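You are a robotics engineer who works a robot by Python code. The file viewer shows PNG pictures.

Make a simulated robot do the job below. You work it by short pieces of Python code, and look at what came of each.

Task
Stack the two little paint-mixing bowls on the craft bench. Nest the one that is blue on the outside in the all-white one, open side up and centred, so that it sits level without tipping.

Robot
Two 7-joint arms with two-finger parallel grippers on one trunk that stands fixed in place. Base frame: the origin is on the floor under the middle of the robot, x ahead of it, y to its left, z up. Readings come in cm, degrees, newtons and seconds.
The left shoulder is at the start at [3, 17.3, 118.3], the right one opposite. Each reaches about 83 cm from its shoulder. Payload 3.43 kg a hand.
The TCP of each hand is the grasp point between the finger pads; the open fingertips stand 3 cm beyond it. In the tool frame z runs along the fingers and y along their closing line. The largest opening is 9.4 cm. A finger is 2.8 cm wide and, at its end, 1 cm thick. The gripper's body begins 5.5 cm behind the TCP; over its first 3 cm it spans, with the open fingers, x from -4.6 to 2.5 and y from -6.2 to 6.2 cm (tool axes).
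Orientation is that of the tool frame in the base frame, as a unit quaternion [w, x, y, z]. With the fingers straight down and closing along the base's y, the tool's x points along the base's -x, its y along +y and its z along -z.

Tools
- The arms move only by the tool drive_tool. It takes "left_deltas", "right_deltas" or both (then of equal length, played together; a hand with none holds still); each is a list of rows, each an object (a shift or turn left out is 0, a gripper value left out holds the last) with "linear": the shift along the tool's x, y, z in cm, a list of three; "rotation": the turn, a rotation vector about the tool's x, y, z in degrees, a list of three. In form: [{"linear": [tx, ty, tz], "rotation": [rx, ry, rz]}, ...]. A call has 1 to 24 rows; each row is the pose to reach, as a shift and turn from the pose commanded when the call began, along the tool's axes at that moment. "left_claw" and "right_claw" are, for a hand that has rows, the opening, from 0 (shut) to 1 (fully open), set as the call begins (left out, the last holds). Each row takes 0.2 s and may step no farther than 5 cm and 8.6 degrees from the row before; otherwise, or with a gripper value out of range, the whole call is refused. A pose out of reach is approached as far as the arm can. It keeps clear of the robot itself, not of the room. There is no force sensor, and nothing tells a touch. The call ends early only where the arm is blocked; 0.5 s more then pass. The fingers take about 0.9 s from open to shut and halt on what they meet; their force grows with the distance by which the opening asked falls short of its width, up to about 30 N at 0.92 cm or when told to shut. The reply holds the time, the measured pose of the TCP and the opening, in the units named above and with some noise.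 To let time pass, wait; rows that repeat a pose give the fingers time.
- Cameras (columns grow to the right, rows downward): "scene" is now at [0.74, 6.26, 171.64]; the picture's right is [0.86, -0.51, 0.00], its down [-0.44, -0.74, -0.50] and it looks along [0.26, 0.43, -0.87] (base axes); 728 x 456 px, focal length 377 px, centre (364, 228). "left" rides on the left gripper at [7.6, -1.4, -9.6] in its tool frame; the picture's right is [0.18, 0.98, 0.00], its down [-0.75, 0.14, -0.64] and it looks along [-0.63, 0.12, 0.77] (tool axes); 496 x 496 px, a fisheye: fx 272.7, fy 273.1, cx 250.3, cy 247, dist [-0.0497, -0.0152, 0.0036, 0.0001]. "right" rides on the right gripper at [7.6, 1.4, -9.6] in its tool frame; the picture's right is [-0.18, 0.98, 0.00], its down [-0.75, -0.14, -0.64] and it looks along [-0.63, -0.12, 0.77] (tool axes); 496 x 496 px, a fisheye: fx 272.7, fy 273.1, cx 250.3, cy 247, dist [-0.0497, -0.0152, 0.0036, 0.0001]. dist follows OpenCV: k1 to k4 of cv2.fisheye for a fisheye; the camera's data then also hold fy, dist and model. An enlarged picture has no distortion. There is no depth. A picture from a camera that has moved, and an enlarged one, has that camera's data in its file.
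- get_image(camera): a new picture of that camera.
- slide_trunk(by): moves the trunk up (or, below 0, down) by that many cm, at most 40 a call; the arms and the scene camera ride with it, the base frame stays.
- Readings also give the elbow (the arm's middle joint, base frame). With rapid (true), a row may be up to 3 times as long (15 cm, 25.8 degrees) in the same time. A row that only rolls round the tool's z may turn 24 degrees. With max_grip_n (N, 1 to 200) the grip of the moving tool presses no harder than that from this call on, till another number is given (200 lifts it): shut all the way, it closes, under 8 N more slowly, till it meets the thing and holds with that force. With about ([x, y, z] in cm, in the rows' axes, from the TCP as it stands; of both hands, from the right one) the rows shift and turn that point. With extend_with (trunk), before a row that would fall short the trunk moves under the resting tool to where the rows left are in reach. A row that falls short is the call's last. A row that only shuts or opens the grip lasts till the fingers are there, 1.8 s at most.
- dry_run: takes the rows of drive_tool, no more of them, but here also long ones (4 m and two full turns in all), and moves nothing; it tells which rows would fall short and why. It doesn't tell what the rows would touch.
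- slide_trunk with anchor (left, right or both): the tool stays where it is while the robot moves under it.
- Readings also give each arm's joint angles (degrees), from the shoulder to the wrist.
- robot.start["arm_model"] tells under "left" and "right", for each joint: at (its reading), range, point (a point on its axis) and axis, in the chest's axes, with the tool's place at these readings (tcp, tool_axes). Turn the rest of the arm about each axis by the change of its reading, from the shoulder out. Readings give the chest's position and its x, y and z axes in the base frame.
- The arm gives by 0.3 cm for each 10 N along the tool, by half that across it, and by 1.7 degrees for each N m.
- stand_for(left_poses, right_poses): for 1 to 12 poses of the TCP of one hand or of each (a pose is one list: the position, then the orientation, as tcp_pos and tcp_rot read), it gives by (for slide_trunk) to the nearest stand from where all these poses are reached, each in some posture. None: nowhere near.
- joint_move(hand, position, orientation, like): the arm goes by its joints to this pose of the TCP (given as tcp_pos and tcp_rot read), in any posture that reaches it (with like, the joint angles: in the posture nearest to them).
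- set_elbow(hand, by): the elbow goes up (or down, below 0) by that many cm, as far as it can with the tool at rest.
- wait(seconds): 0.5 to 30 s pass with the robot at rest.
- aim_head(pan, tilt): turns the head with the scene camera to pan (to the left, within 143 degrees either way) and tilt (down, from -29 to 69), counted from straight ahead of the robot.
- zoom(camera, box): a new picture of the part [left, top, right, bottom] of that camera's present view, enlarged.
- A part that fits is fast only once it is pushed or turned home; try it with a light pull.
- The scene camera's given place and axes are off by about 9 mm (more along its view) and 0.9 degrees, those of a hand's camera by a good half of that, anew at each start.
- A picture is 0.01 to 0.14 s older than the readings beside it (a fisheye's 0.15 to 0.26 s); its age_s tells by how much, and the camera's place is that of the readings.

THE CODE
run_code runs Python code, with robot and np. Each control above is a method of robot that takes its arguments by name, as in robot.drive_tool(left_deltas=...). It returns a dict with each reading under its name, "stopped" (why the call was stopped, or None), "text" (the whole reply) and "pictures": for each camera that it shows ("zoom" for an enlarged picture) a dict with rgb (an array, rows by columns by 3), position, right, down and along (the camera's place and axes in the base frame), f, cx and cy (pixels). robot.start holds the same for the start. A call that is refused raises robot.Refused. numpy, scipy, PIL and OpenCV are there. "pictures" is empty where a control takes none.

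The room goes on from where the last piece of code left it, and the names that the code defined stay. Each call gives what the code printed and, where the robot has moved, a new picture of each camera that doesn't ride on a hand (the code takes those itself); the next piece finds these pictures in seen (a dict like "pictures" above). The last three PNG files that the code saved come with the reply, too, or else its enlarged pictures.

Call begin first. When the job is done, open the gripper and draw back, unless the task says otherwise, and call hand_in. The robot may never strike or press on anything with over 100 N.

Request:
begin()

```text
The code runs in /workdir/runs/start0.
clock: 0.0
left_tcp_pos: [14.65, 52.65, 116.43]
left_tcp_rot: [0.001, 0.0, 1.0, 0.0]
left_opening: 9.4
left_joint angles: [55.9, -7.5, -9.3, 109.6, -10.9, 59.9, -61.3]
left_elbow: [2.26, 28.38, 148.77]
right_tcp_pos: [48.06, 2.19, 118.5]
right_tcp_rot: [0.001, 0.001, 1.0, 0.001]
right_opening: 9.39
right_joint angles: [-31.4, 39.9, -3.2, 76.2, -16.1, 74.5, 34.6]
right_elbow: [23.18, -13.68, 143.53]
trunk travel left (down, up): [-30.0, 11.0]
chest position: [-0.03, 0.05, 118.43]
chest axes: [[1.0, 0.0, 0.0], [0.0, 1.0, 0.0], [0.0, 0.0, 1.0]]
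head pan, tilt: [59.2, 60.1]
at 0 s; pictures: scene
```

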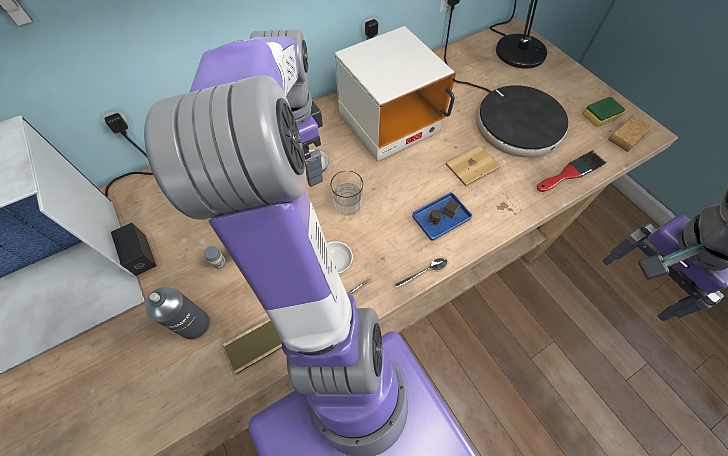

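```python
from PIL import Image
import json
def save(p,name):
    Image.fromarray(p['rgb'].astype(np.uint8)).save(name)
def meta(p):
    return {k:(np.round(v,4).tolist() if isinstance(v,(np.ndarray,list,tuple,float)) else v) for k,v in p.items() if k!='rgb'}
print(robot.start.keys())
r=robot.get_image(camera='left'); print(r['text']); L0=r['pictures']['left']; save(L0,'l.png'); print(meta(L0))
r=robot.get_image(camera='scene'); S0=r['pictures']['scene']; print(meta(S0))
r=robot.zoom(camera='scene',box=[260,120,440,300]); Z=r['pictures']['zoom']; save(Z,'z.png'); print(meta(Z))
print(robot.start['arm_model'])
```

```text
dict_keys(['stopped', 'text', 'clock', 'left_tcp_pos', 'left_tcp_rot', 'left_opening', 'left_joint angles', 'left_elbow', 'right_tcp_pos', 'right_tcp_rot', 'right_opening', 'right_joint angles', 'right_elbow', 'trunk travel left (down, up)', 'chest position', 'chest axes', 'head pan, tilt', 'pictures', 'arm_model'])
taken
{'position': [7.17, 51.27, 125.98], 'right': [-0.1835, 0.983, -0.002], 'down': [0.7532, 0.1419, 0.6423], 'along': [0.6317, 0.1163, -0.7664], 'f': 272.7, 'cx': 250.3, 'cy': 247.0, 'fy': 273.1, 'dist': [-0.0497, -0.0152, 0.0036, 0.0001], 'model': 'fisheye', 'age_s': 0.235}
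{'position': [0.74, 6.26, 171.64], 'right': [0.8586, -0.5127, 0.0], 'down': [-0.4447, -0.7446, -0.4978], 'along': [0.2552, 0.4274, -0.8673], 'f': 376.6, 'cx': 364.0, 'cy': 228.0, 'age_s': 0.025}
{'position': [0.74, 6.26, 171.64], 'right': [0.8586, -0.5127, 0.0], 'down': [-0.4447, -0.7446, -0.4978], 'along': [0.2552, 0.4274, -0.8673], 'f': 954.1, 'cx': 399.5, 'cy': 273.6, 'age_s': 0.025}
{'left': {'at': [55.86, -7.51, -9.33, 109.63, -10.95, 59.87, -61.29], 'range': [[-129.0, 129.0], [-84.0, 118.0], [-147.0, 147.0], [2.0, 147.0], [-164.0, 164.0], [-115.0, 115.0], [-172.0, 172.0]], 'point': [[3.0, 11.92, -14.85], [3.0, 17.34, 0.0], [2.29, 19.65, 9.37], [2.11, 28.19, 30.56], [6.31, 37.27, 28.79], [14.72, 52.62, 18.63], [14.72, 52.62, 11.63]], 'axis': [[0.0, 0.3429, 0.9394], [-0.8276, 0.5273, -0.1925], [0.0734, -0.2383, -0.9684], [-0.9069, 0.3881, -0.1642], [-0.4155, -0.7585, 0.502], [-0.8771, 0.4804, 0.0], [0.0, 0.0, 1.0]], 'slides': [False, False, False, False, False, False, False], 'tcp': [14.72, 52.62, -1.87], 'tool_axes': [[-1.0, 0.0001, 0.0], [0.0001, 1.0, 0.0], [0.0, 0.0, -1.0]]}, 'right': {'at': [-31.43, 39.87, -3.2, 76.15, -16.06, 74.53, 34.58], 'range': [[-129.0, 129.0], [-84.0, 118.0], [-147.0, 147.0], [2.0, 147.0], [-164.0, 164.0], [-115.0, 115.0], [-172.0, 172.0]], 'point': [[3.0, -11.92, -14.85], [3.0, -17.34, 0.0], [8.29, -16.85, 8.08], [23.06, -13.75, 25.24], [31.92, -8.84, 25.99], [47.99, 2.21, 20.59], [48.0, 2.21, 13.59]], 'axis': [[0.0, 0.3429, -0.9394], [-0.5214, 0.8016, 0.2926], [0.547, 0.0508, 0.8356], [-0.4841, 0.8335, 0.2662], [0.7941, 0.5463, -0.2665], [-0.5669, 0.8238, -0.0004], [0.0005, -0.0002, -1.0]], 'slides': [False, False, False, False, False, False, False], 'tcp': [48.0, 2.21, 0.09], 'tool_axes': [[-1.0, 0.0007, -0.0005], [0.0007, 1.0, -0.0002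], [0.0005, -0.0002, -1.0]]}}
at 0 s; pictures: l.png, z.png
```

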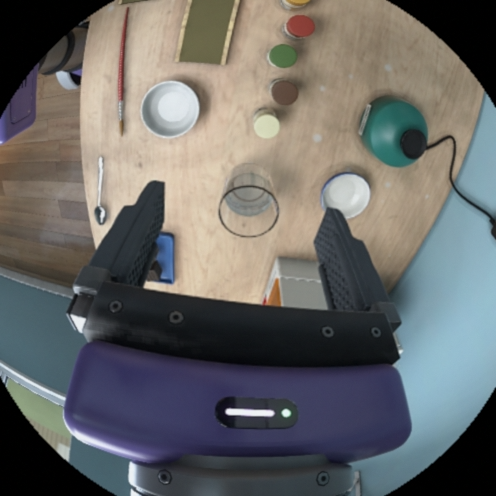

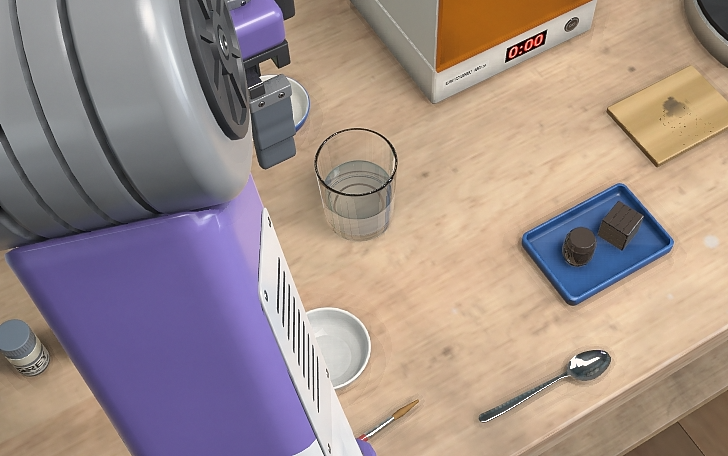

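```python
import cv2
from scipy.spatial.transform import Rotation as R
def ray(p,u,v):
    if p.get('model')=='fisheye':
        K=np.array([[p['f'],0,p['cx']],[0,p['fy'],p['cy']],[0,0,1.]])
        xd=(u-p['cx'])/p['f']; yd=(v-p['cy'])/p['fy']; td=np.hypot(xd,yd); k=p['dist']
        t=td
        for _ in range(30):
            t=td/(1+k[0]*t**2+k[1]*t**4+k[2]*t**6+k[3]*t**8)
        s=np.sin(t)/max(td,1e-9); c=np.array([xd*s,yd*s,np.cos(t)])
    else:
        c=np.array([(u-p['cx'])/p['f'],(v-p['cy'])/p.get('fy',p['f']),1.])
    d=c[0]*np.array(p['right'])+c[1]*np.array(p['down'])+c[2]*np.array(p['along'])
    return np.array(p['position'],float), d/np.linalg.norm(d)
def proj(p,X):
    X=np.atleast_2d(X)-np.array(p['position']); c=np.stack([X@np.array(p[k]) for k in('right','down','along')],1)
    if p.get('model')=='fisheye':
        rr=np.hypot(c[:,0],c[:,1]); t=np.arctan2(rr,c[:,2]); k=p['dist']
        td=t*(1+k[0]*t**2+k[1]*t**4+k[2]*t**6+k[3]*t**8)
        return np.stack([p['cx']+p['f']*td*c[:,0]/rr,p['cy']+p['fy']*td*c[:,1]/rr],1)
    return np.stack([p['cx']+p['f']*c[:,0]/c[:,2],p['cy']+p.get('fy',p['f'])*c[:,1]/c[:,2]],1)
def tri(rs):
    A=np.zeros((3,3));b=np.zeros(3)
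    for o,d in rs:
        M=np.eye(3)-np.outer(d,d);A+=M;b+=M@o
    X=np.linalg.solve(A,b)
    return X,[float(np.linalg.norm(np.cross(X-o,d))) for o,d in rs]
def onz(p,u,v,z):
    o,d=ray(p,u,v); return o+d*(z-o[2])/d[2]
print('glass rim',tri([ray(Z,356,162),ray(L0,249,211)]))
print('spoon',tri([ray(Z,590,365),ray(L0,100,214)]))
print('spoon end',tri([ray(Z,481,418),ray(L0,101,157)]))
print('brush tip',tri([ray(Z,418,401),ray(L0,121,135)]))
print('white bowl',tri([ray(Z,327,349),ray(L0,170,109)]))
r=robot.zoom(camera='left',box=[120,58,220,158]); Zw=r['pictures']['zoom']; save(Zw,'zw.png'); print(meta(Zw))
r=robot.zoom(camera='left',box=[296,145,396,245]); Zb=r['pictures']['zoom']; save(Zb,'zb.png'); print(meta(Zb))
r=robot.zoom(camera='left',box=[130,20,440,330]); Za=r['pictures']['zoom']; save(Za,'za.png'); print(meta(Za))
```

```text
glass rim (array([24.52769478, 54.38870168, 98.8438913 ]), [0.35760895844438917, 0.3576089584443849])
spoon (array([34.91170412, 28.89975085, 89.56443154]), [0.2694172871264836, 0.26941728712646584])
spoon end (array([23.64193019, 30.00794648, 89.01124787]), [0.002586310749082966, 0.0025863107490964056])
brush tip (array([19.45014468, 34.18106014, 89.70441953]), [0.06570682862561315, 0.06570682862561252])
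white bowl (array([14.55734369, 42.19255944, 91.75876113]), [0.17518415663763984, 0.1751841566376329])
{'position': [7.17, 51.27, 125.98], 'right': [-0.1835, 0.983, -0.002], 'down': [0.7532, 0.1419, 0.6423], 'along': [0.6317, 0.1163, -0.7664], 'f': 755.5, 'cx': 552.2, 'cy': 754.1, 'age_s': 0.235}
{'position': [7.17, 51.27, 125.98], 'right': [-0.1835, 0.983, -0.002], 'down': [0.7532, 0.1419, 0.6423], 'along': [0.6317, 0.1163, -0.7664], 'f': 1037.7, 'cx': -176.0, 'cy': 486.6, 'age_s': 0.235}
{'position': [7.17, 51.27, 125.98], 'right': [-0.1835, 0.983, -0.002], 'down': [0.7532, 0.1419, 0.6423], 'along': [0.6317, 0.1163, -0.7664], 'f': 172.3, 'cx': 126.3, 'cy': 369.3, 'age_s': 0.235}
at 0 s; pictures: zw.png, zb.png, za.png
```

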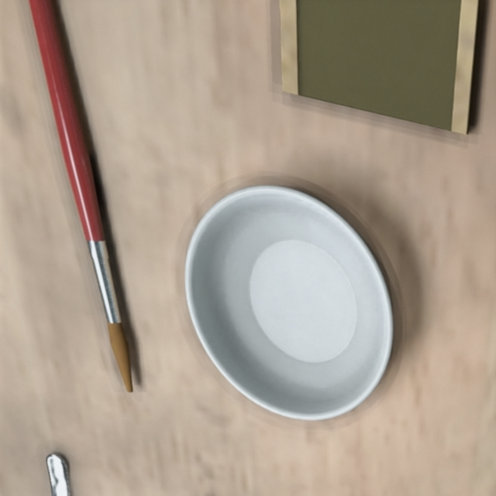

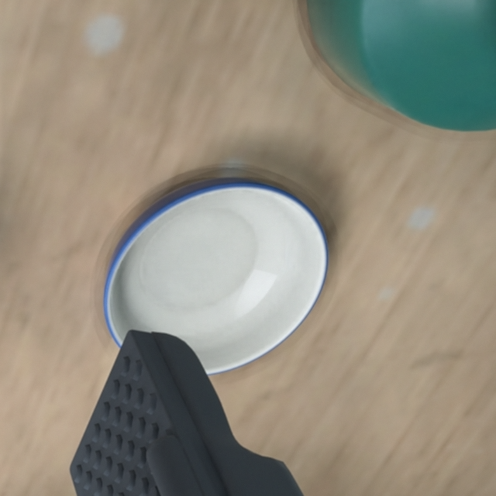

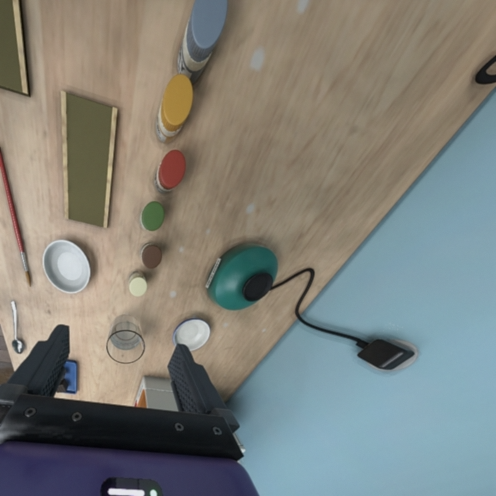

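```python
def ortho(p,z,x0,x1,y0,y1,s=10,grid=5):
    # image: up = +y, right=+x
    xs=np.arange(x0,x1,1/s); ys=np.arange(y1,y0,-1/s)
    XX,YY=np.meshgrid(xs,ys); uv=proj(p,np.stack([XX.ravel(),YY.ravel(),np.full(XX.size,z)],1)).astype(np.float32)
    im=cv2.remap(p['rgb'].astype(np.uint8),uv[:,0].reshape(XX.shape),uv[:,1].reshape(XX.shape),cv2.INTER_CUBIC)
    im=np.ascontiguousarray(im)
    if grid:
        for x in np.arange(np.ceil(x0/grid)*grid,x1,grid):
            c=int((x-x0)*s); cv2.line(im,(c,0),(c,8),(255,0,0),1); cv2.putText(im,'%g'%x,(c+2,20),0,0.4,(255,0,0),1)
        for y in np.arange(np.ceil(y0/grid)*grid,y1,grid):
            c=int((y1-y)*s); cv2.line(im,(0,c),(8,c),(255,0,0),1); cv2.putText(im,'%g'%y,(10,c+4),0,0.4,(255,0,0),1)
    return im
Image.fromarray(ortho(L0,91.5,-10,50,25,90,12)).save('o.png')
print(onz(L0,346,195,91.5), onz(L0,170,108.5,91.5))
print(tri([ray(Z,310,104),ray(Zb,230,368)]))
```

```text
[22.91952679 68.76668276 91.5       ] [14.72324161 42.11972975 91.5       ]
(array([28.98568009, 73.53955577, 86.31314082]), [0.6318110397713986, 0.6318110397714013])
at 0 s; pictures: o.png
```

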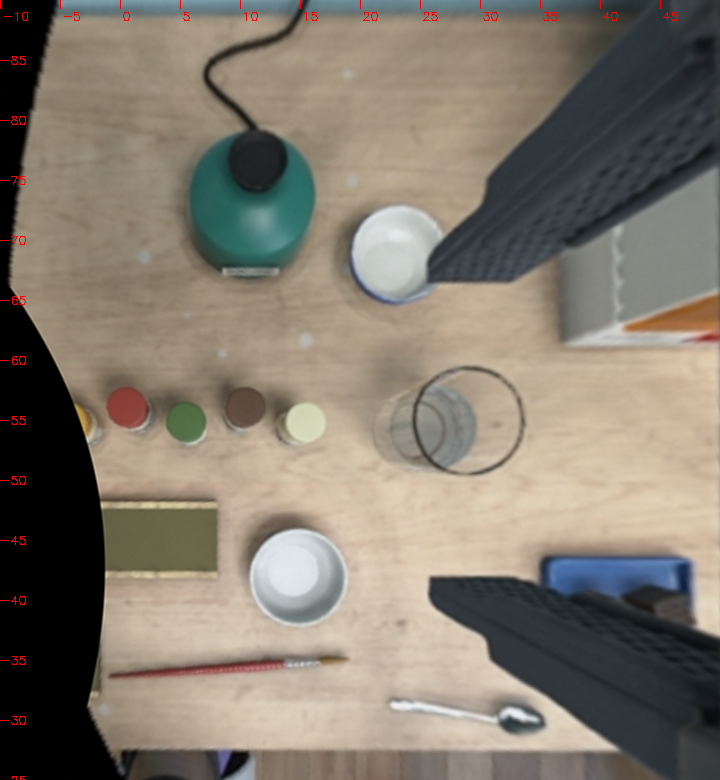

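```python
def q2R(q): return R.from_quat([q[1],q[2],q[3],q[0]])
def R2q(r):
    x,y,z,w=r.as_quat(); return [w,x,y,z]
RD=R.from_matrix(np.array([[-1,0,0],[0,1,0],[0,0,-1.]]))
cmd={'p':np.array([14.69,52.67,116.5]),'R':RD}
last={}
def rows_to(p,Rt,step=3.0,astep=6.0):
    p=np.array(p,float); dp=cmd['R'].inv().apply(p-cmd['p']); rv=(cmd['R'].inv()*Rt).as_rotvec(degrees=True)
    n=int(max(1,np.ceil(np.linalg.norm(dp)/step),np.ceil(np.linalg.norm(rv)/astep)))
    return [{'linear':(dp*(i+1)/n).tolist(),'rotation':(rv*(i+1)/n).tolist()} for i in range(n)]
def show(r):
    print('stopped',r['stopped'],'| t',r['clock'],'| tcp',r['left_tcp_pos'],r['left_tcp_rot'],'open',r['left_opening'],'| j',r['left_joint angles'],'elbow',r['left_elbow'],'chest',r['chest position'])
def go(p,Rt=None,step=3.0,astep=6.0,**kw):
    Rt=cmd['R'] if Rt is None else Rt
    rows=rows_to(p,Rt,step,astep); assert len(rows)<=24,len(rows)
    r=robot.drive_tool(left_deltas=rows,**kw); last['r']=r
    cmd['p']=np.array(p,float); cmd['R']=Rt
    show(r)
    err=np.array(r['left_tcp_pos'])-cmd['p']
    if r['stopped'] or np.linalg.norm(err)>0.6: print('!!!',r['text'],err)
    return r
def dry(p,Rt=None):
    Rt=cmd['R'] if Rt is None else Rt
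    print(robot.dry_run(left_deltas=rows_to(p,Rt,5,8))['text'])
def pic(name=None,cam='left'):
    p=robot.get_image(camera=cam)['pictures'][cam]
    if name: save(p,name)
    return p
def zoomat(X,half=50,name=None,cam='left'):
    p=robot.get_image(camera=cam)['pictures'][cam]; u,v=proj(p,X)[0]
    W=p['rgb'].shape[1];H=p['rgb'].shape[0]
    u=np.clip(u,half,W-half); v=np.clip(v,half,H-half)
    z=robot.zoom(camera=cam,box=[int(u-half),int(v-half),int(u+half),int(v+half)])['pictures']['zoom']
    if name: save(z,name)
    return z
dry([22,66,116.5])
r=go([22,66,116.5]); print(r['text'])
robot.wait(seconds=0.5)
L1=pic('l.png')
Zb1=zoomat([22.9,68.7,91.5],55,'zb.png'); Zw1=zoomat([14.7,42.1,91.5],50,'zw.png')
```

```text
every row is in reach
stopped None | t 1.7 | tcp [21.85, 66.04, 116.44] [-0.001, 0.001, 1.0, -0.002] open 9.4 | j [57.1, 19.6, -10.6, 68.0, -4.5, 74.5, -66.0] elbow [10.22, 38.7, 141.4] chest [-0.02, 0.06, 118.43]
clock: 1.7
left_tcp_pos: [21.85, 66.04, 116.44]
left_tcp_rot: [-0.001, 0.001, 1.0, -0.002]
left_opening: 9.4
left_joint angles: [57.1, 19.6, -10.6, 68.0, -4.5, 74.5, -66.0]
left_elbow: [10.22, 38.7, 141.4]
right_tcp_pos: [48.07, 2.2, 118.5]
right_tcp_rot: [0.001, 0.001, 1.0, 0.001]
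right_opening: 9.39
right_joint angles: [-31.4, 39.9, -3.2, 76.2, -16.1, 74.5, 34.6]
right_elbow: [23.14, -13.69, 143.46]
left joints allow a turn about the tool's z of: [110.0, -270.0]
trunk travel left (down, up): [-30.0, 11.0]
chest position: [-0.02, 0.06, 118.43]
chest axes: [[1.0, 0.0, -0.0001], [0.0, 1.0, -0.0001], [0.0001, 0.0001, 1.0]]
head pan, tilt: [59.2, 60.1]
at 2 s; pictures: scene, l.png, zb.png, zw.png
```

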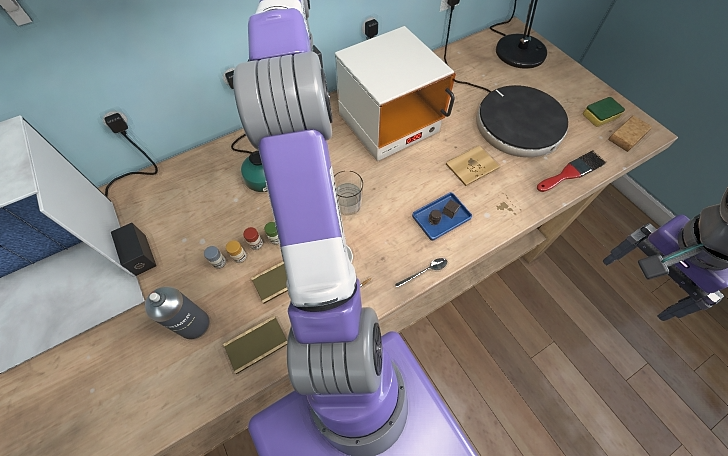

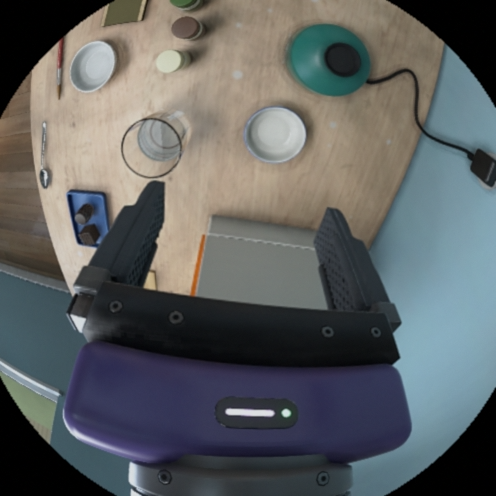

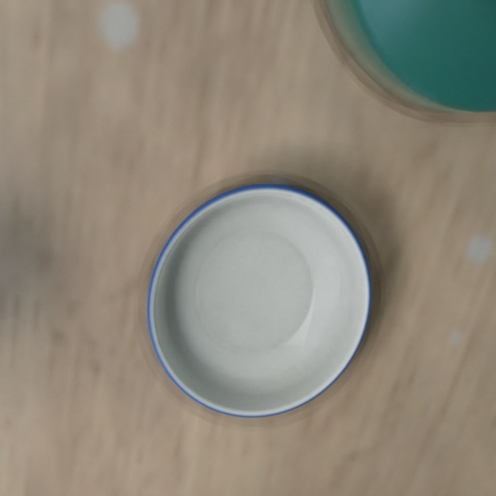

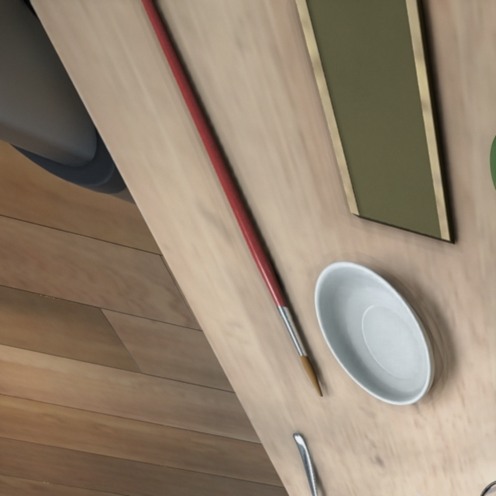

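```python
from scipy.optimize import least_squares
def fitc(obs,x0,fixr=None):
    def res(x):
        out=[]
        for p,pts in obs:
            for u,v in pts:
                X=onz(p,u,v,x[2]); out.append(np.hypot(X[0]-x[0],X[1]-x[1])-x[3])
        return np.array(out)
    s=least_squares(res,x0); return np.round(s.x,2),np.round(np.std(s.fun),3)
wb0=[(265,186),(186,280),(305,419),(393,320),(210,358),(352,225),(213,207),(370,391)]
wb1=[(342,262),(315,295),(403,405),(434,367),(330,343),(395,290),(363,385)]
print('white rim',fitc([(Zw,wb0),(Zw1,wb1)],[14.7,42,92,4]))
print('white floor',fitc([(Zw,[(293,240),(249,288),(315,362),(357,314)]),(Zw1,[(377,306),(361,326),(400,377),(417,355)])],[14.7,42,90,2]))
bb0=[(235,181),(327,255),(104,303),(213,374),(150,217),(297,326)]
bb1=[(268,185),(148,310),(250,417),(371,290),(185,220),(335,378),(340,216),(177,385)]
print('blue rim',fitc([(Zb,bb0),(Zb1,bb1)],[22.9,68.7,92,4]))
print('blue floor',fitc([(Zb,[(205,210),(258,250),(140,270),(190,307)]),(Zb1,[(258,230),(313,287),(196,295),(250,351)])],[22.9,68.7,90,2]))
print('spot',tri([ray(Zb,105,35),ray(Zb1,119,25)]),tri([ray(Zb,422,218),ray(Zb1,482,249)]))
print('brush tip',tri([ray(Zw,131,391),ray(Zw1,322,396)]))
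print('green cap',tri([ray(L0,413,143),ray(L1,343,59)]))
print('glass',tri([ray(L0,249,211),ray(L1,152,148)]))
print('pot',tri([ray(L0,266,125),ray(L1,168,62)]))
print('oven corner',tri([ray(L0,280,277),ray(L1,207,235)]))
```

```text
white rim (array([15.09, 41.67, 90.01,  4.22]), np.float64(0.107))
white floor (array([15.05, 41.8 , 88.66,  2.24]), np.float64(0.043))
blue rim (array([23.97, 69.86, 89.86,  4.22]), np.float64(0.05))
blue floor (array([23.95, 69.82, 87.84,  2.28]), np.float64(0.089))
spot (array([16.51043656, 63.19646365, 87.20143841]), [0.08990327958232011, 0.08990327958231396]) (array([20.99185087, 78.51503534, 86.68726876]), [0.12181454691963872, 0.12181454691964913])
brush tip (array([20.2256224 , 33.68806467, 88.12741948]), [0.05960278057158244, 0.059602780571586265])
green cap (array([10.9097014 , 74.72591271, 94.11202996]), [0.15731490756333805, 0.15731490756333413])
glass (array([26.09715574, 54.59637274, 95.62547866]), [0.05373759699456329, 0.05373759699455909])
pot (array([15.12459355, 54.64925351, 92.37731148]), [0.031750951914983276, 0.03175095191499346])
oven corner (array([40.24172782, 62.66508926, 92.95060403]), [0.04607243003323969, 0.04607243003321891])
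at 2 s; pictures: none, as the robot has not moved
```

```python
def Ryaw(a,tilt=0,roll=0):
    # yaw about base z, tilt about tool y, roll about tool x
    return R.from_euler('z',a,degrees=True)*RD*R.from_euler('y',tilt,degrees=True)*R.from_euler('x',roll,degrees=True)
views=[]
def grab():
    r=robot.wait(seconds=0.6)
    g=robot.get_image(camera='left'); p=g['pictures']['left']
    views.append({'p':p,'tcp':np.array(r['left_tcp_pos']),'q':np.array(r['left_tcp_rot'])})
    return p
grab()
for P,Rt in [([22,62,112],Ryaw(45,15)),([18,56,112],Ryaw(90,15)),([18,50,112],Ryaw(40,25)),([16,48,112],Ryaw(0,20)),([18,55,112],Ryaw(-45,15)),([20,58,112],Ryaw(-80,10))]:
    t=robot.dry_run(left_deltas=rows_to(P,Rt,5,8))['text']; print(t)
    if 'every row is in reach' not in t: continue
    go(P,Rt,4,7); grab()
W=np.concatenate([np.concatenate([v['p']['rgb'] for v in (views+views)[i:i+3]],1) for i in (1,4)],0)
Image.fromarray(W.astype(np.uint8)).save('m.png')
```

```text
every row is in reach
stopped None | t 4.6 | tcp [22.09, 62.01, 111.86] [-0.121, -0.38, 0.916, -0.047] open 9.4 | j [48.5, 25.7, -19.0, 69.2, -5.7, 82.2, -17.9] elbow [13.6, 39.64, 139.65] chest [-0.01, 0.06, 118.43]
every row is in reach
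stopped None | t 6.9 | tcp [18.07, 55.91, 112.06] [-0.091, -0.701, 0.702, -0.09] open 9.4 | j [46.2, 12.0, -25.5, 92.0, 3.6, 72.1, 18.0] elbow [8.61, 35.6, 144.32] chest [-0.04, 0.03, 118.43]
every row is in reach
stopped None | t 9.5 | tcp [18.12, 49.86, 112.01] [-0.205, -0.334, 0.917, -0.073] open 9.4 | j [39.3, 10.7, -18.7, 99.2, -14.7, 78.6, -10.5] elbow [9.57, 34.4, 145.33] chest [-0.03, 0.03, 118.43]
every row is in reach
stopped None | t 11.8 | tcp [16.11, 47.9, 112.02] [-0.176, 0.001, 0.984, 0.001] open 9.4 | j [35.3, -0.6, -14.8, 116.3, -31.3, 66.1, -33.3] elbow [5.03, 30.89, 148.09] chest [-0.03, 0.04, 118.43]
every row is in reach
stopped None | t 14.3 | tcp [18.1, 54.85, 112.08] [-0.12, 0.378, 0.917, 0.05] open 9.4 | j [37.7, 1.1, -17.8, 111.1, -32.9, 52.7, -81.6] elbow [5.6, 31.21, 147.6] chest [-0.03, 0.03, 118.43]
every row is in reach
stopped None | t 16.4 | tcp [20.07, 57.83, 111.9] [-0.067, 0.642, 0.762, 0.058] open 9.4 | j [41.6, 3.7, -18.8, 105.4, -20.3, 47.2, -129.2] elbow [6.36, 32.38, 146.78] chest [-0.03, 0.06, 118.43]
at 17 s; pictures: scene, m.png
```

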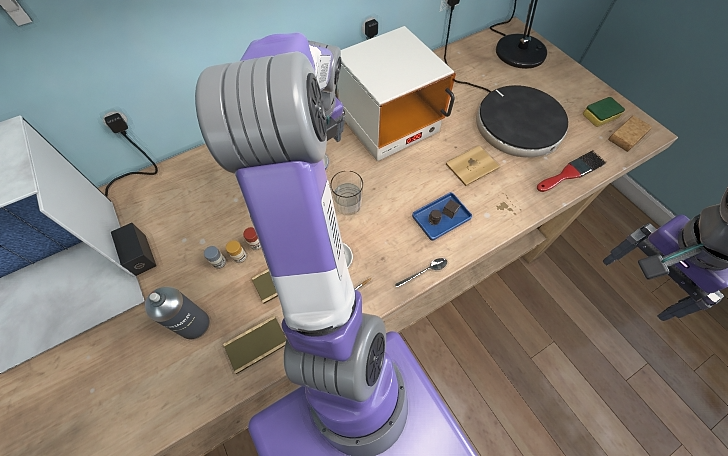

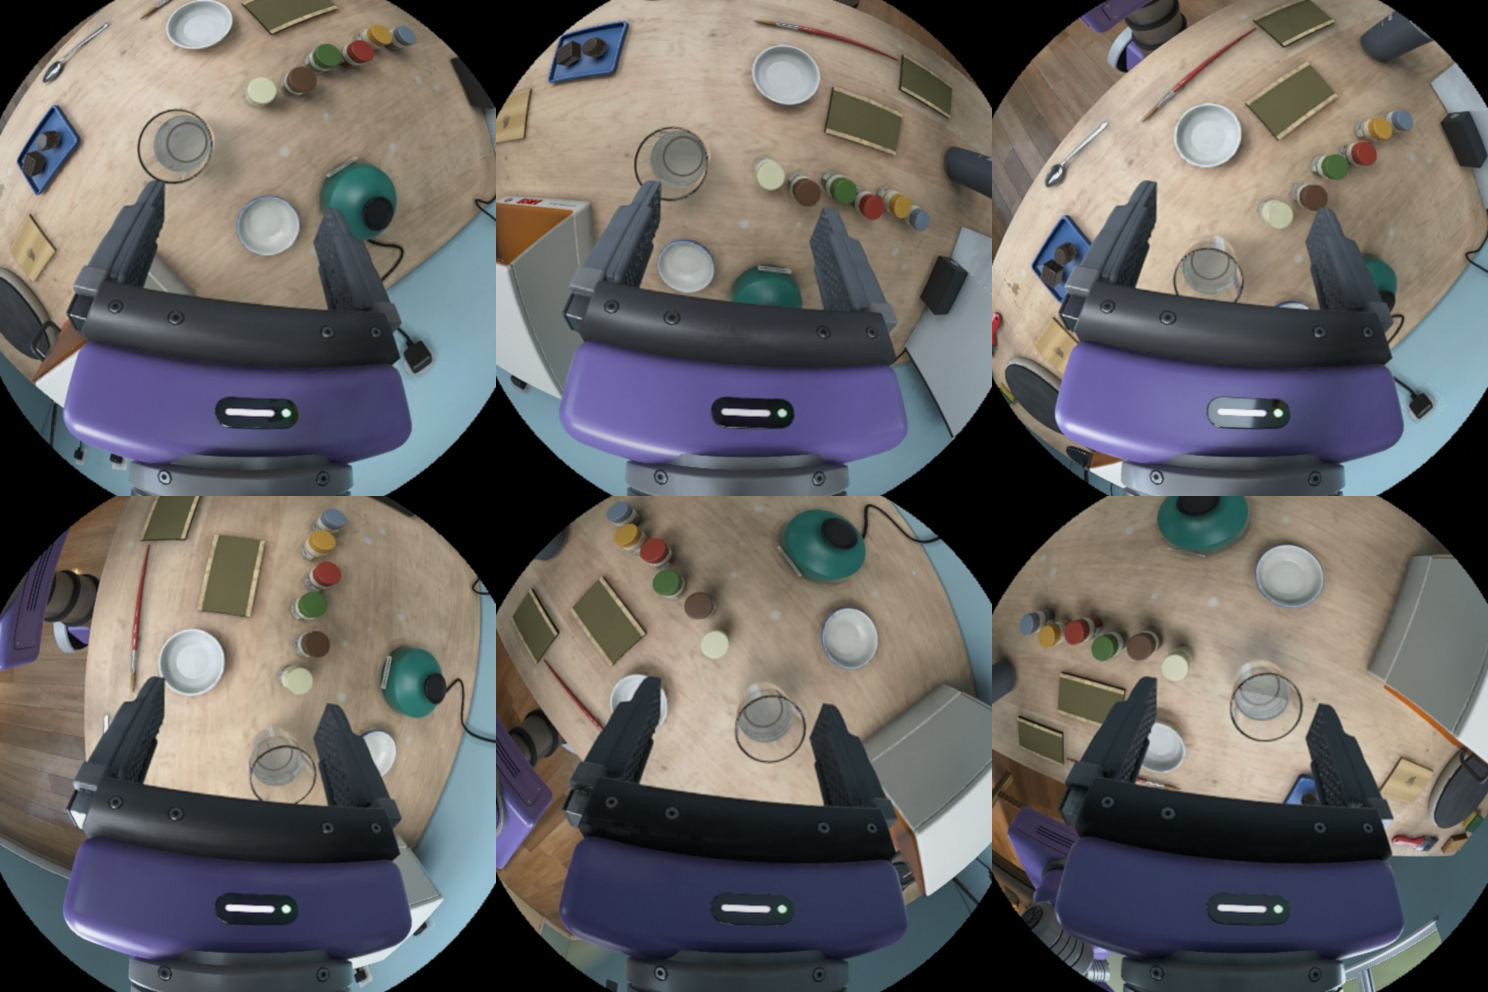

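```python
allp=[L0]+[v['p'] for v in views]
# nominal camera in tool frame
v=views[0]; Rt=q2R(v['q']); p=v['p']
Cn=Rt.inv().apply(np.array(p['position'])-v['tcp']); An=Rt.inv().as_matrix()@np.array([p['right'],p['down'],p['along']]).T
print(Cn,An.T)
def corr(p,x):
    A=np.array([p['right'],p['down'],p['along']]).T
    q=dict(p); q['position']=np.array(p['position'])+A@x[:3]; B=A@R.from_rotvec(x[3:6],degrees=True).as_matrix()
    q['right'],q['down'],q['along']=B.T; return q
def rays(p,uv):
    uv=np.asarray(uv,float)
    xd=(uv[:,0]-p['cx'])/p['f']; yd=(uv[:,1]-p['cy'])/p.get('fy',p['f'])
    if p.get('model')=='fisheye':
        td=np.hypot(xd,yd);k=p['dist'];t=td.copy()
        for _ in range(20): t=td/(1+k[0]*t**2+k[1]*t**4+k[2]*t**6+k[3]*t**8)
        s=np.sin(t)/np.maximum(td,1e-9); c=np.stack([xd*s,yd*s,np.cos(t)],1)
    else:
        c=np.stack([xd,yd,np.ones_like(xd)],1); c/=np.linalg.norm(c,axis=1)[:,None]
    return c
mask=np.zeros((496,496),np.uint8); cv2.circle(mask,(250,247),262,255,-1)
cv2.fillPoly(mask,[np.array([(145,172),(172,172),(172,280),(312,295),(305,235),(322,198),(345,200),(412,300),(425,496),(55,496),(60,290),(110,215)])],0)
sift=cv2.SIFT_create(contrastThreshold=0.008)
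s=10;x0,x1,y0,y1=-15,55,26,88
F=[]
for p in allp:
    im=ortho(p,88,x0,x1,y0,y1,s,0); pm=dict(p); pm['rgb']=np.dstack([mask]*3); m=(ortho(pm,88,x0,x1,y0,y1,s,0)[:,:,0]>200).astype(np.uint8)*255
    m=cv2.erode(m,np.ones((9,9),np.uint8))
    k,d=sift.detectAndCompute(cv2.cvtColor(im,cv2.COLOR_RGB2GRAY),m)
    xy=np.array([[x0+a.pt[0]/s,y1-a.pt[1]/s,88] for a in k]); F.append((xy,proj(p,xy),d,np.array([a.size for a in k])))
bf=cv2.BFMatcher(); M=[]
for i in range(len(allp)):
    for j in range(i+1,len(allp)):
        mm=[a for a,b in bf.knnMatch(F[i][2],F[j][2],k=2) if a.distance<0.75*b.distance and np.linalg.norm(F[i][0][a.queryIdx]-F[j][0][a.trainIdx])<2.5 and F[i][3][a.queryIdx]<20]
        if len(mm)>3: M.append((i,j,rays(allp[i],F[i][1][[a.queryIdx for a in mm]]),rays(allp[j],F[j][1][[a.trainIdx for a in mm]])))
print([(i,j,len(a)) for i,j,a,b in M])
def hit(p,c,z):
    d=c@np.array([p['right'],p['down'],p['along']]); return p['position']+d*((z-p['position'][2])/d[:,2])[:,None]
def res(x):
    P=[corr(p,x) for p in allp]
    return np.concatenate([(hit(P[i],a,x[6])-hit(P[j],b,x[6]))[:,:2].ravel() for i,j,a,b in M])
sol=least_squares(res,np.r_[np.zeros(6),88],loss='cauchy',f_scale=0.08); print(sol.x.round(3),np.median(abs(sol.fun)),np.median(abs(res(np.r_[np.zeros(6),88]))))
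HE=sol.x
```

```text
[ 7.64 -1.4  -9.62] [[ 1.838e-01  9.829e-01 -3.000e-04]
 [-7.545e-01  1.409e-01 -6.410e-01]
 [-6.301e-01  1.181e-01  7.676e-01]]
[(0, 1, 125), (0, 2, 140), (0, 3, 155), (0, 4, 176), (0, 5, 232), (0, 6, 133), (0, 7, 95), (1, 2, 207), (1, 3, 101), (1, 4, 71), (1, 5, 46), (1, 6, 123), (1, 7, 179), (2, 3, 247), (2, 4, 169), (2, 5, 96), (2, 6, 126), (2, 7, 133), (3, 4, 238), (3, 5, 142), (3, 6, 122), (3, 7, 91), (4, 5, 251), (4, 6, 115), (4, 7, 55), (5, 6, 154), (5, 7, 64), (6, 7, 185)]
[ 0.341  0.09  -1.527  0.185  0.233  0.314 88.103] 0.08031851454897776 0.4711750547824707
at 17 s; pictures: none, as the robot has not moved
```

```python
J=sol.jac; print('sd',np.sqrt(np.diag(np.linalg.inv(J.T@J)))*0.12)
v=views[2]; Rt=q2R(v['q'])
T=np.array([[x,y,3] for y in(-5.7,-4.7,4.7,5.7) for x in(1.4,0,-1.4)])
zz=robot.zoom(camera='left',box=[110,120,390,400])['pictures']['zoom']
v=views[-1]; Rt=q2R(v['q'])
im=cv2.resize(v['p']['rgb'].astype(np.uint8),None,fx=4,fy=4,interpolation=cv2.INTER_CUBIC)
for pp,col in((v['p'],(255,0,0)),(corr(v['p'],HE),(0,255,0))):
    uv=proj(pp,v['tcp']+Rt.apply(T)); print(uv.round(1).tolist())
    for a in uv: cv2.circle(im,(int(a[0]*4+1.5),int(a[1]*4+1.5)),3,col,-1)
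Image.fromarray(im[600:1300,300:1700]).save('f.png')
C=lambda p:corr(p,HE)
print('white rim',fitc([(C(Zw),wb0),(C(Zw1),wb1)],[14.7,42,92,4]))
print('white floor',fitc([(C(Zw),[(293,240),(249,288),(315,362),(357,314)]),(C(Zw1),[(377,306),(361,326),(400,377),(417,355)])],[14.7,42,90,2]))
print('blue rim',fitc([(C(Zb),bb0),(C(Zb1),bb1)],[22.9,68.7,92,4]))
print('blue floor',fitc([(C(Zb),[(205,210),(258,250),(140,270),(190,307)]),(C(Zb1),[(258,230),(313,287),(196,295),(250,351)])],[22.9,68.7,90,2]))
```

```text
sd [0.01556691 0.01807449 0.02094353 0.02646858 0.0200608  0.0201804
 0.02536799]
[[149.1, 170.1], [149.0, 192.6], [149.5, 213.4], [166.7, 171.9], [165.9, 194.7], [165.5, 215.5], [337.6, 201.0], [329.4, 221.1], [321.5, 239.5], [352.9, 204.6], [344.3, 224.0], [335.9, 242.0]]
[[151.4, 177.2], [151.5, 197.5], [151.8, 216.3], [167.4, 178.9], [166.8, 199.4], [166.5, 218.2], [323.4, 203.8], [316.3, 222.3], [309.6, 239.3], [337.8, 206.9], [330.4, 224.9], [323.2, 241.5]]
white rim (array([13.96, 42.04, 91.09,  4.22]), np.float64(0.117))
white floor (array([13.9 , 42.18, 89.76,  2.24]), np.float64(0.05))
blue rim (array([22.85, 70.22, 91.15,  4.22]), np.float64(0.056))
blue floor (array([22.83, 70.18, 89.14,  2.28]), np.float64(0.098))
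at 17 s; pictures: f.png
```

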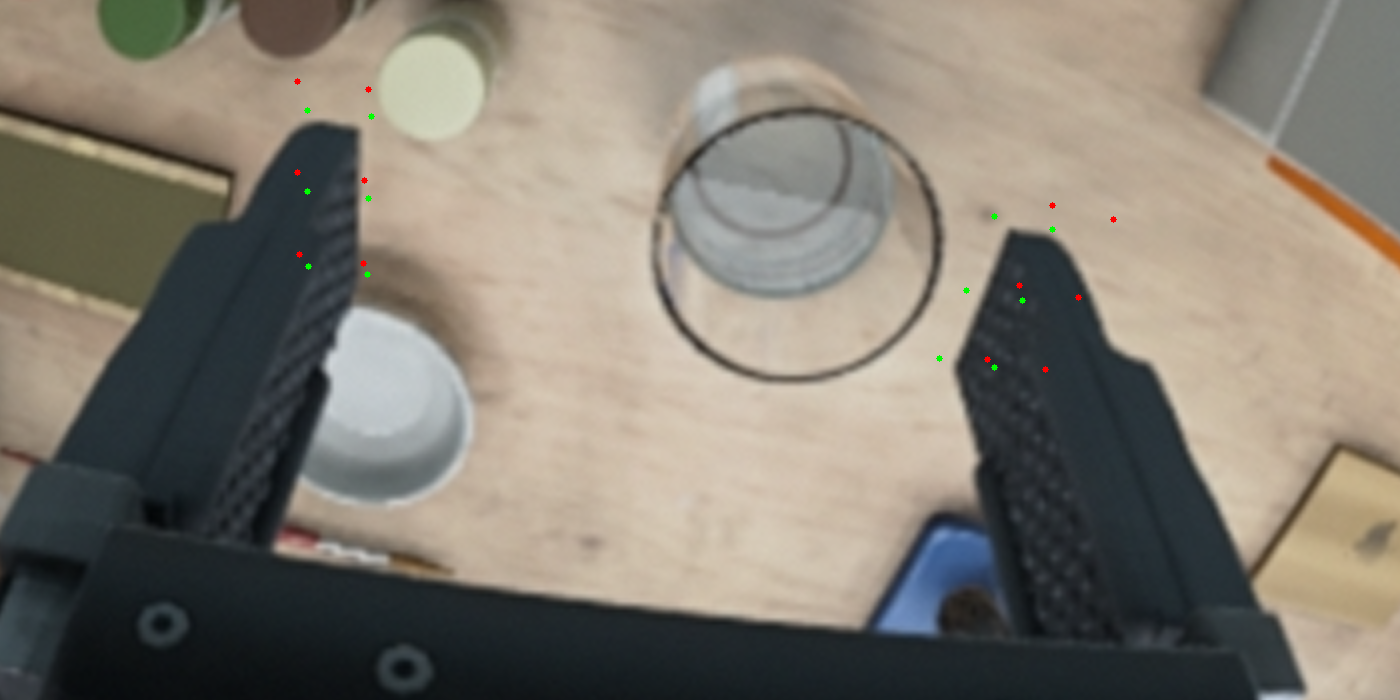

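```python
go([18,56,112],Ryaw(0,0),4,7)
FZ=[]
for o in (1.0,0.55,0.1):
    r=robot.drive_tool(left_deltas=[{}],left_claw=o); r=robot.wait(seconds=0.6)
    z=robot.zoom(camera='left',box=[140,130,350,340])['pictures']['zoom']
    FZ.append((z,np.array(r['left_tcp_pos']),r['left_tcp_rot'],r['left_opening'])); print(r['left_opening'],meta(z))
Image.fromarray(np.concatenate([cv2.resize(f[0]['rgb'][60:330].astype(np.uint8),None,fx=2,fy=2,interpolation=cv2.INTER_CUBIC) for f in FZ],0)).save('f.png')
r=robot.drive_tool(left_deltas=[{}],left_claw=1.0)
```

```text
stopped None | t 19.9 | tcp [17.99, 55.81, 111.85] [0.001, -0.003, 1.0, -0.003] open 9.4 | j [41.2, 3.6, -24.4, 104.0, -8.0, 54.9, -61.6] elbow [6.09, 32.51, 146.95] chest [-0.03, 0.06, 118.43]
9.4 {'position': [10.34, 54.64, 121.52], 'right': [-0.1835, 0.983, 0.0002], 'down': [0.754, 0.1406, 0.6417], 'along': [0.6308, 0.1179, -0.7669], 'f': 557.2, 'cx': 262.2, 'cy': 279.9, 'age_s': 0.233}
5.2 {'position': [10.34, 54.63, 121.52], 'right': [-0.1834, 0.983, 0.0002], 'down': [0.754, 0.1405, 0.6417], 'along': [0.6308, 0.1178, -0.7669], 'f': 557.2, 'cx': 262.2, 'cy': 279.9, 'age_s': 0.23}
1.03 {'position': [10.34, 54.63, 121.52], 'right': [-0.1834, 0.983, 0.0002], 'down': [0.754, 0.1405, 0.6417], 'along': [0.6308, 0.1178, -0.7669], 'f': 557.2, 'cx': 262.2, 'cy': 279.9, 'age_s': 0.226}
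at 26 s; pictures: scene, f.png
```

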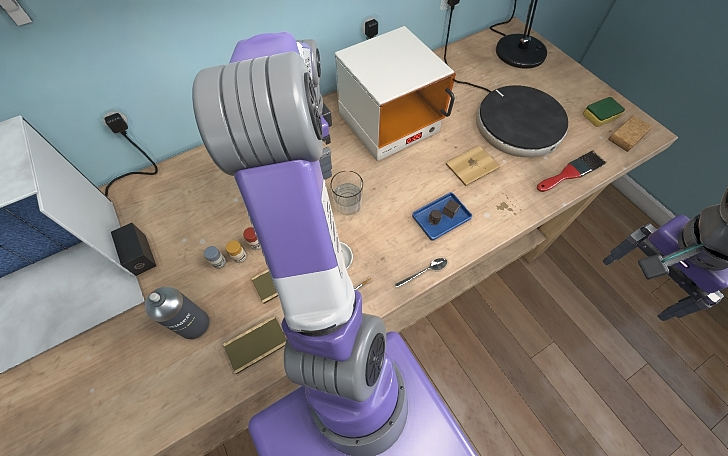

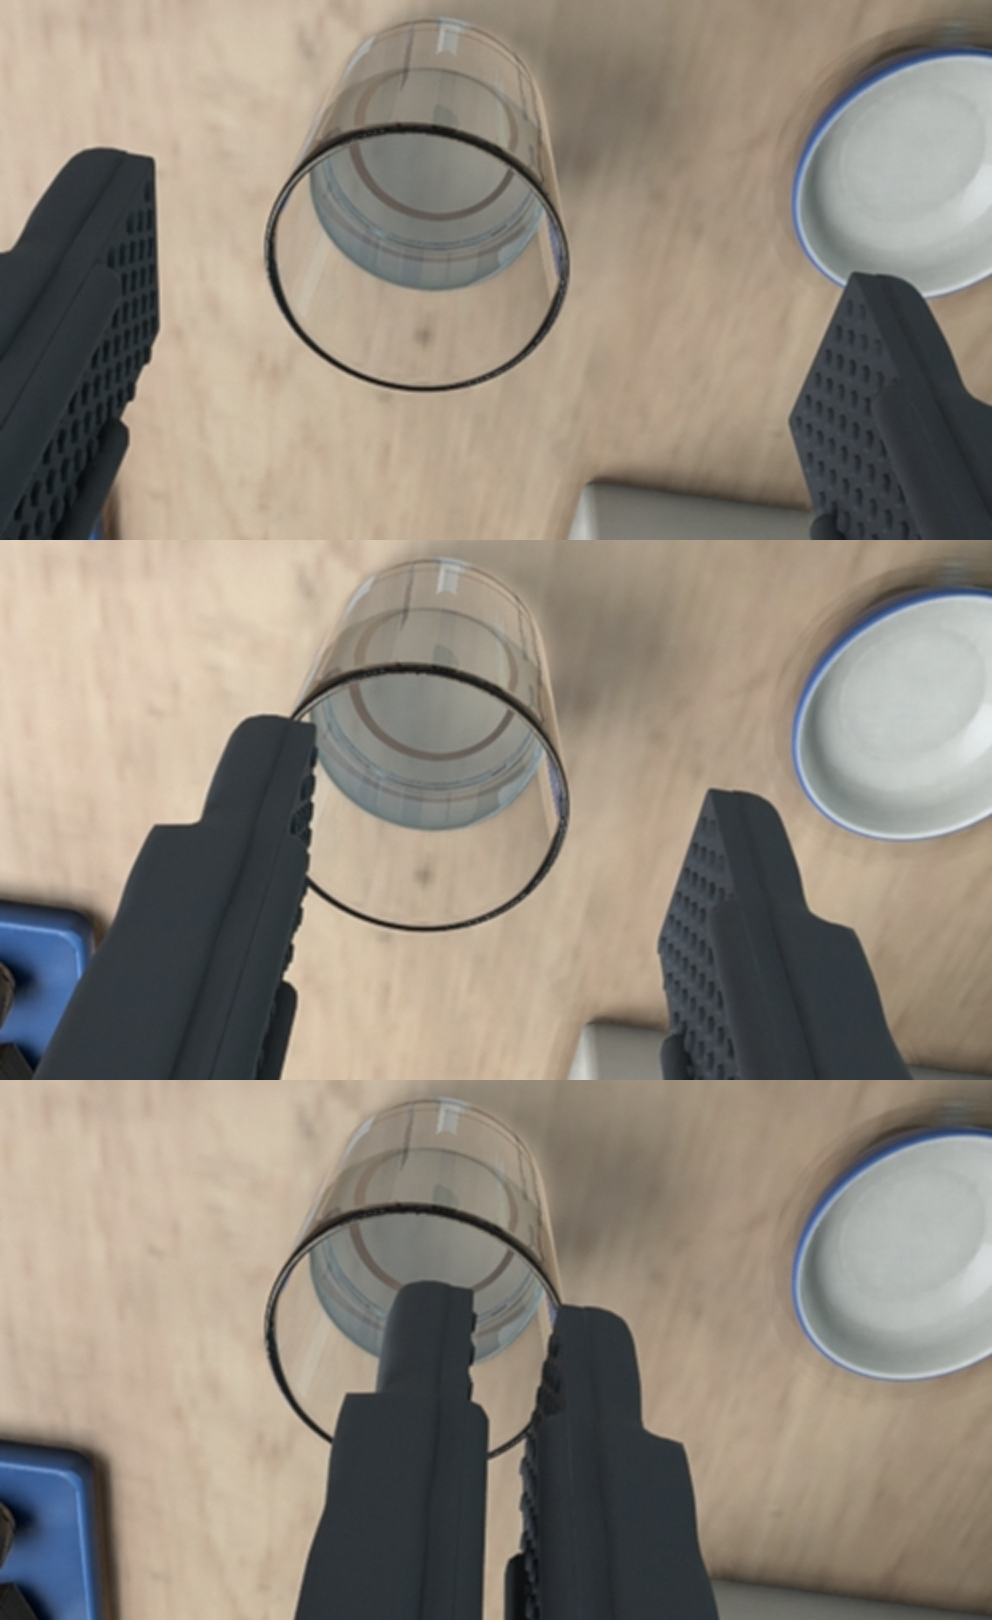

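```python
def px(u,v,i): return ((u-0.5)/2,(v-540*i-0.5)/2+60)
corn={'L+':(-1,[(154,157),(315,724),(473,1289)]),'R+':(1,[(851,272),(709,789),(562,1304)]),'L-':(-1,[(159,330),None,None]),'R-':(1,[(789,420),(657,947),None])}
for nm,f in(('nom',lambda p:p),('corr',C)):
  for k,(sg,pts) in corn.items():
    rs=[]
    for i,pt in enumerate(pts):
        if pt is None: continue
        z,t,q,o=FZ[i]; Rt=q2R(q); O,d=ray(f(z),*px(*pt,i)); O=Rt.inv().apply(O-t); d=Rt.inv().apply(d); O[1]-=sg*o/2; rs.append((O,d))
    if len(rs)>1: X,e=tri(rs); print(nm,k,X.round(2),np.round(e,3))
```

```text
nom L+ [ 0.47 -0.08  3.77] [0.007 0.017 0.012]
nom R+ [0.37 0.15 3.98] [0.013 0.011 0.005]
nom R- [-2.24  0.08  3.73] [0.056 0.056]
corr L+ [1.48 0.16 2.59] [0.011 0.017 0.007]
corr R+ [1.39 0.38 2.74] [0.005 0.01  0.006]
corr R- [-1.22  0.31  2.51] [0.051 0.051]
at 26 s; pictures: none, as the robot has not moved
```

```python
def zc(X,rad=6.0,name=None):
    p=robot.get_image(camera='left')['pictures']['left']; q=C(p)
    a=np.linspace(0,2*np.pi,24); uv=proj(q,np.array(X)+rad*np.stack([np.cos(a),np.sin(a),0*a],1))
    lo=uv.min(0);hi=uv.max(0);c=(lo+hi)/2;h=max(42,(hi-lo).max()/2); c=np.clip(c,h,496-h)
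    z=robot.zoom(camera='left',box=[int(c[0]-h),int(c[1]-h),int(c[0]+h),int(c[1]+h)])['pictures']['zoom']
    if name: save(z,name)
    return z
def sheet(ps,name,n=3):
    ims=[(p['rgb'] if isinstance(p,dict) else p).astype(np.uint8) for p in ps]
    while len(ims)%n: ims.append(np.zeros_like(ims[0]))
    Image.fromarray(np.concatenate([np.concatenate(ims[i:i+n],1) for i in range(0,len(ims),n)],0)).save(name)
WZ=[];BZ=[]
Wc=[13.96,42.04,91.1];Bc=[22.85,70.22,91.15]
for P,Rt in [([22,43,106],Ryaw(0,0)),([14,42,102],Ryaw(0,0)),([4,41,102],Ryaw(0,0))]:
    t=robot.dry_run(left_deltas=rows_to(P,Rt,5,8))['text']; print(t)
    if 'every row is in reach' not in t: break
    go(P,Rt,3,7); grab(); WZ.append(zc(Wc))
sheet(WZ+[v['p'] for v in views[-3:]],'m.png')
```

```text
every row is in reach
stopped None | t 27.3 | tcp [22.1, 42.85, 106.01] [0.0, -0.001, 1.0, 0.002] open 9.41 | j [31.7, -1.0, -16.0, 129.7, -22.4, 38.2, -31.6] elbow [4.98, 30.62, 147.86] chest [-0.04, 0.04, 118.43]
every row is in reach
stopped None | t 29.0 | tcp [13.97, 42.16, 101.97] [0.0, -0.001, 1.0, 0.001] open 9.41 | j [38.5, -2.8, -24.3, 141.2, -24.1, 25.3, -42.4] elbow [3.4, 30.58, 148.07] chest [-0.01, 0.04, 118.43]
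left hand would fall short: row 3 (row 3: joint 4 at its end (1 is at the shoulder); short by 2.3 cm and 0.0 degrees; the last pose is in reach with the trunk moved by -5.0 cm; with extend_with the robot looks for a place from which the rows are in reach)
at 30 s; pictures: scene, m.png
```

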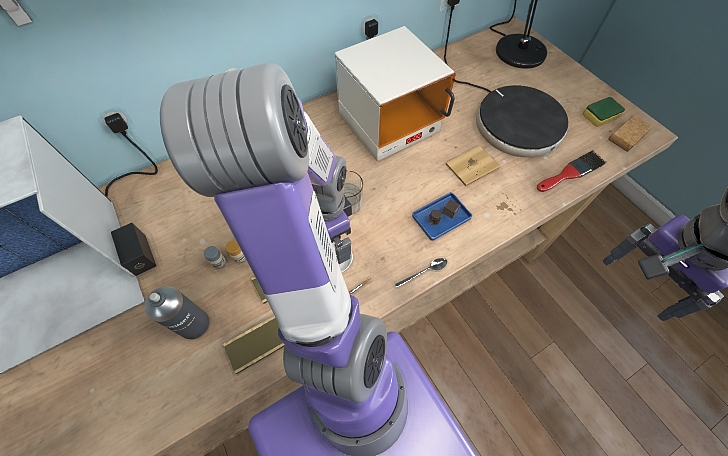

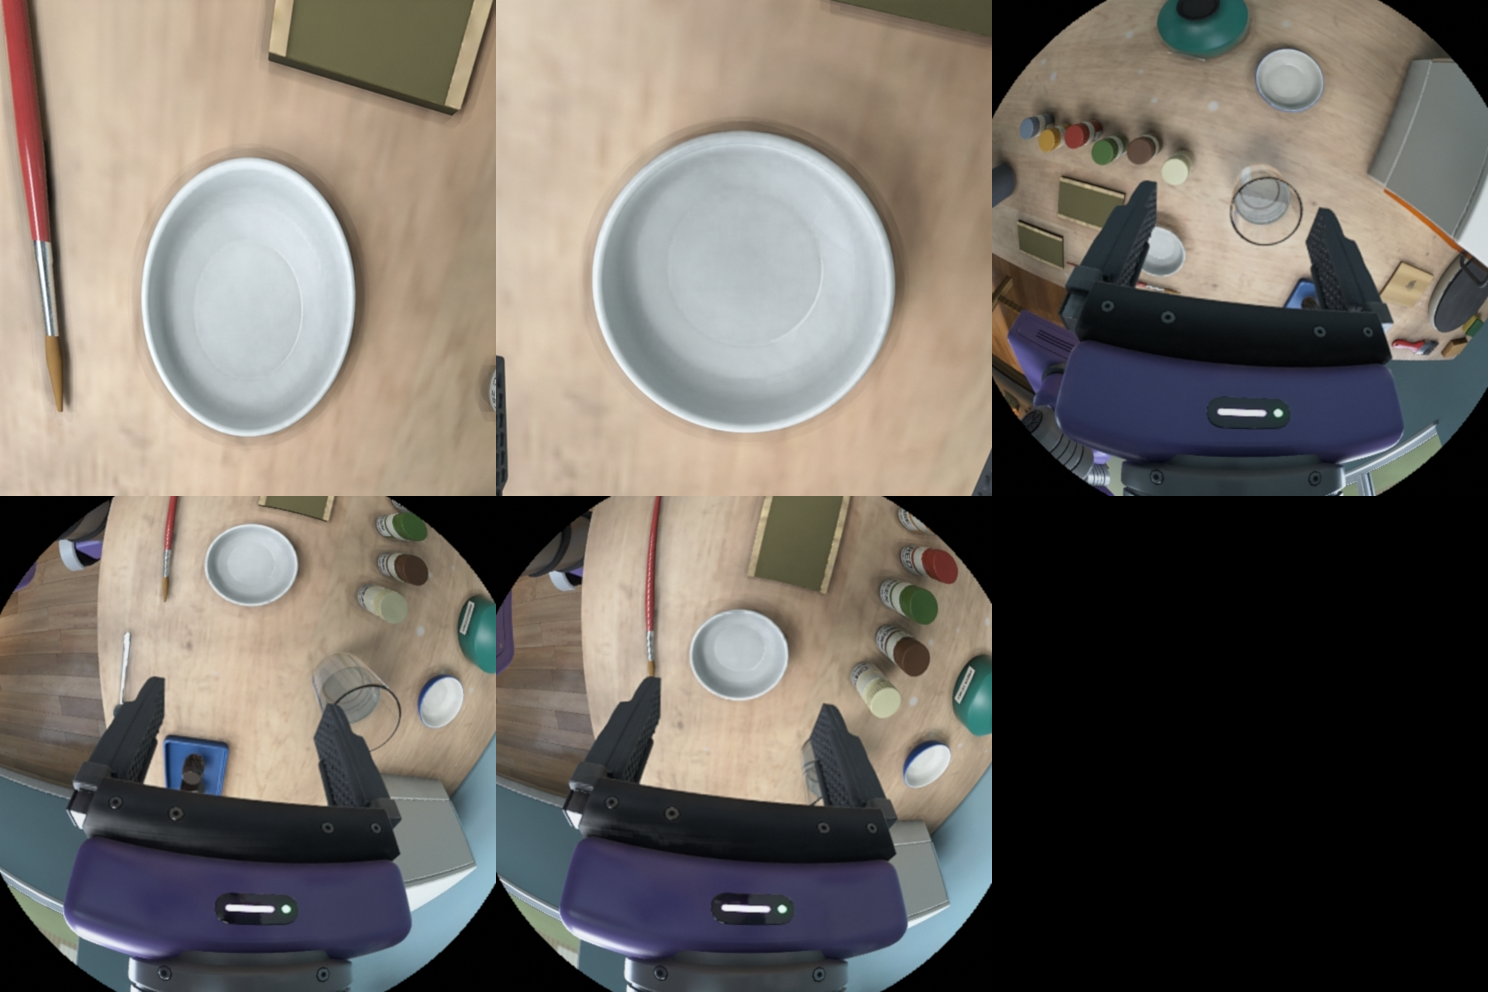

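```python
Bside=zc([22.85,70.22,90],5); 
go([14,42,106],Ryaw(0,0))
for P,Rt,tg in [([14,44,105],Ryaw(70,0),'w'),([18,58,108],Ryaw(30,0),'wb'),([22.8,70,104],Ryaw(0,0),'wb')]:
    t=robot.dry_run(left_deltas=rows_to(P,Rt,5,8))['text']; print(t)
    if 'every row is in reach' not in t: break
    go(P,Rt,3,7); grab()
    if 'w' in tg: WZ.append(zc(Wc,5))
    if 'b' in tg: BZ.append(zc(Bc,5))
sheet([Bside]+WZ[2:]+BZ,'m.png'); save(views[-1]['p'],'l.png')
```

```text
stopped None | t 30.4 | tcp [14.08, 42.11, 105.95] [0.0, 0.0, 1.0, 0.001] open 9.41 | j [37.3, -10.5, -22.0, 139.4, -24.6, 35.2, -41.2] elbow [0.02, 27.8, 149.05] chest [-0.02, 0.06, 118.43]
every row is in reach
stopped None | t 32.9 | tcp [13.94, 43.93, 104.85] [-0.001, -0.573, 0.819, -0.001] open 9.41 | j [46.5, -6.3, -16.5, 136.3, -19.6, 33.3, 21.7] elbow [2.18, 28.73, 148.57] chest [-0.02, 0.05, 118.43]
every row is in reach
stopped None | t 35.1 | tcp [18.1, 58.02, 107.78] [-0.001, -0.258, 0.966, 0.0] open 9.41 | j [49.3, 10.3, -19.8, 102.1, -5.2, 49.6, -35.5] elbow [7.98, 35.25, 144.88] chest [-0.01, 0.1, 118.43]
every row is in reach
stopped None | t 37.1 | tcp [22.95, 70.09, 103.82] [-0.002, 0.002, 1.0, -0.002] open 9.41 | j [62.6, 35.6, -8.3, 62.4, -2.7, 63.9, -68.0] elbow [12.46, 43.92, 134.2] chest [0.08, 0.05, 118.3]
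at 38 s; pictures: scene, m.png, l.png
```

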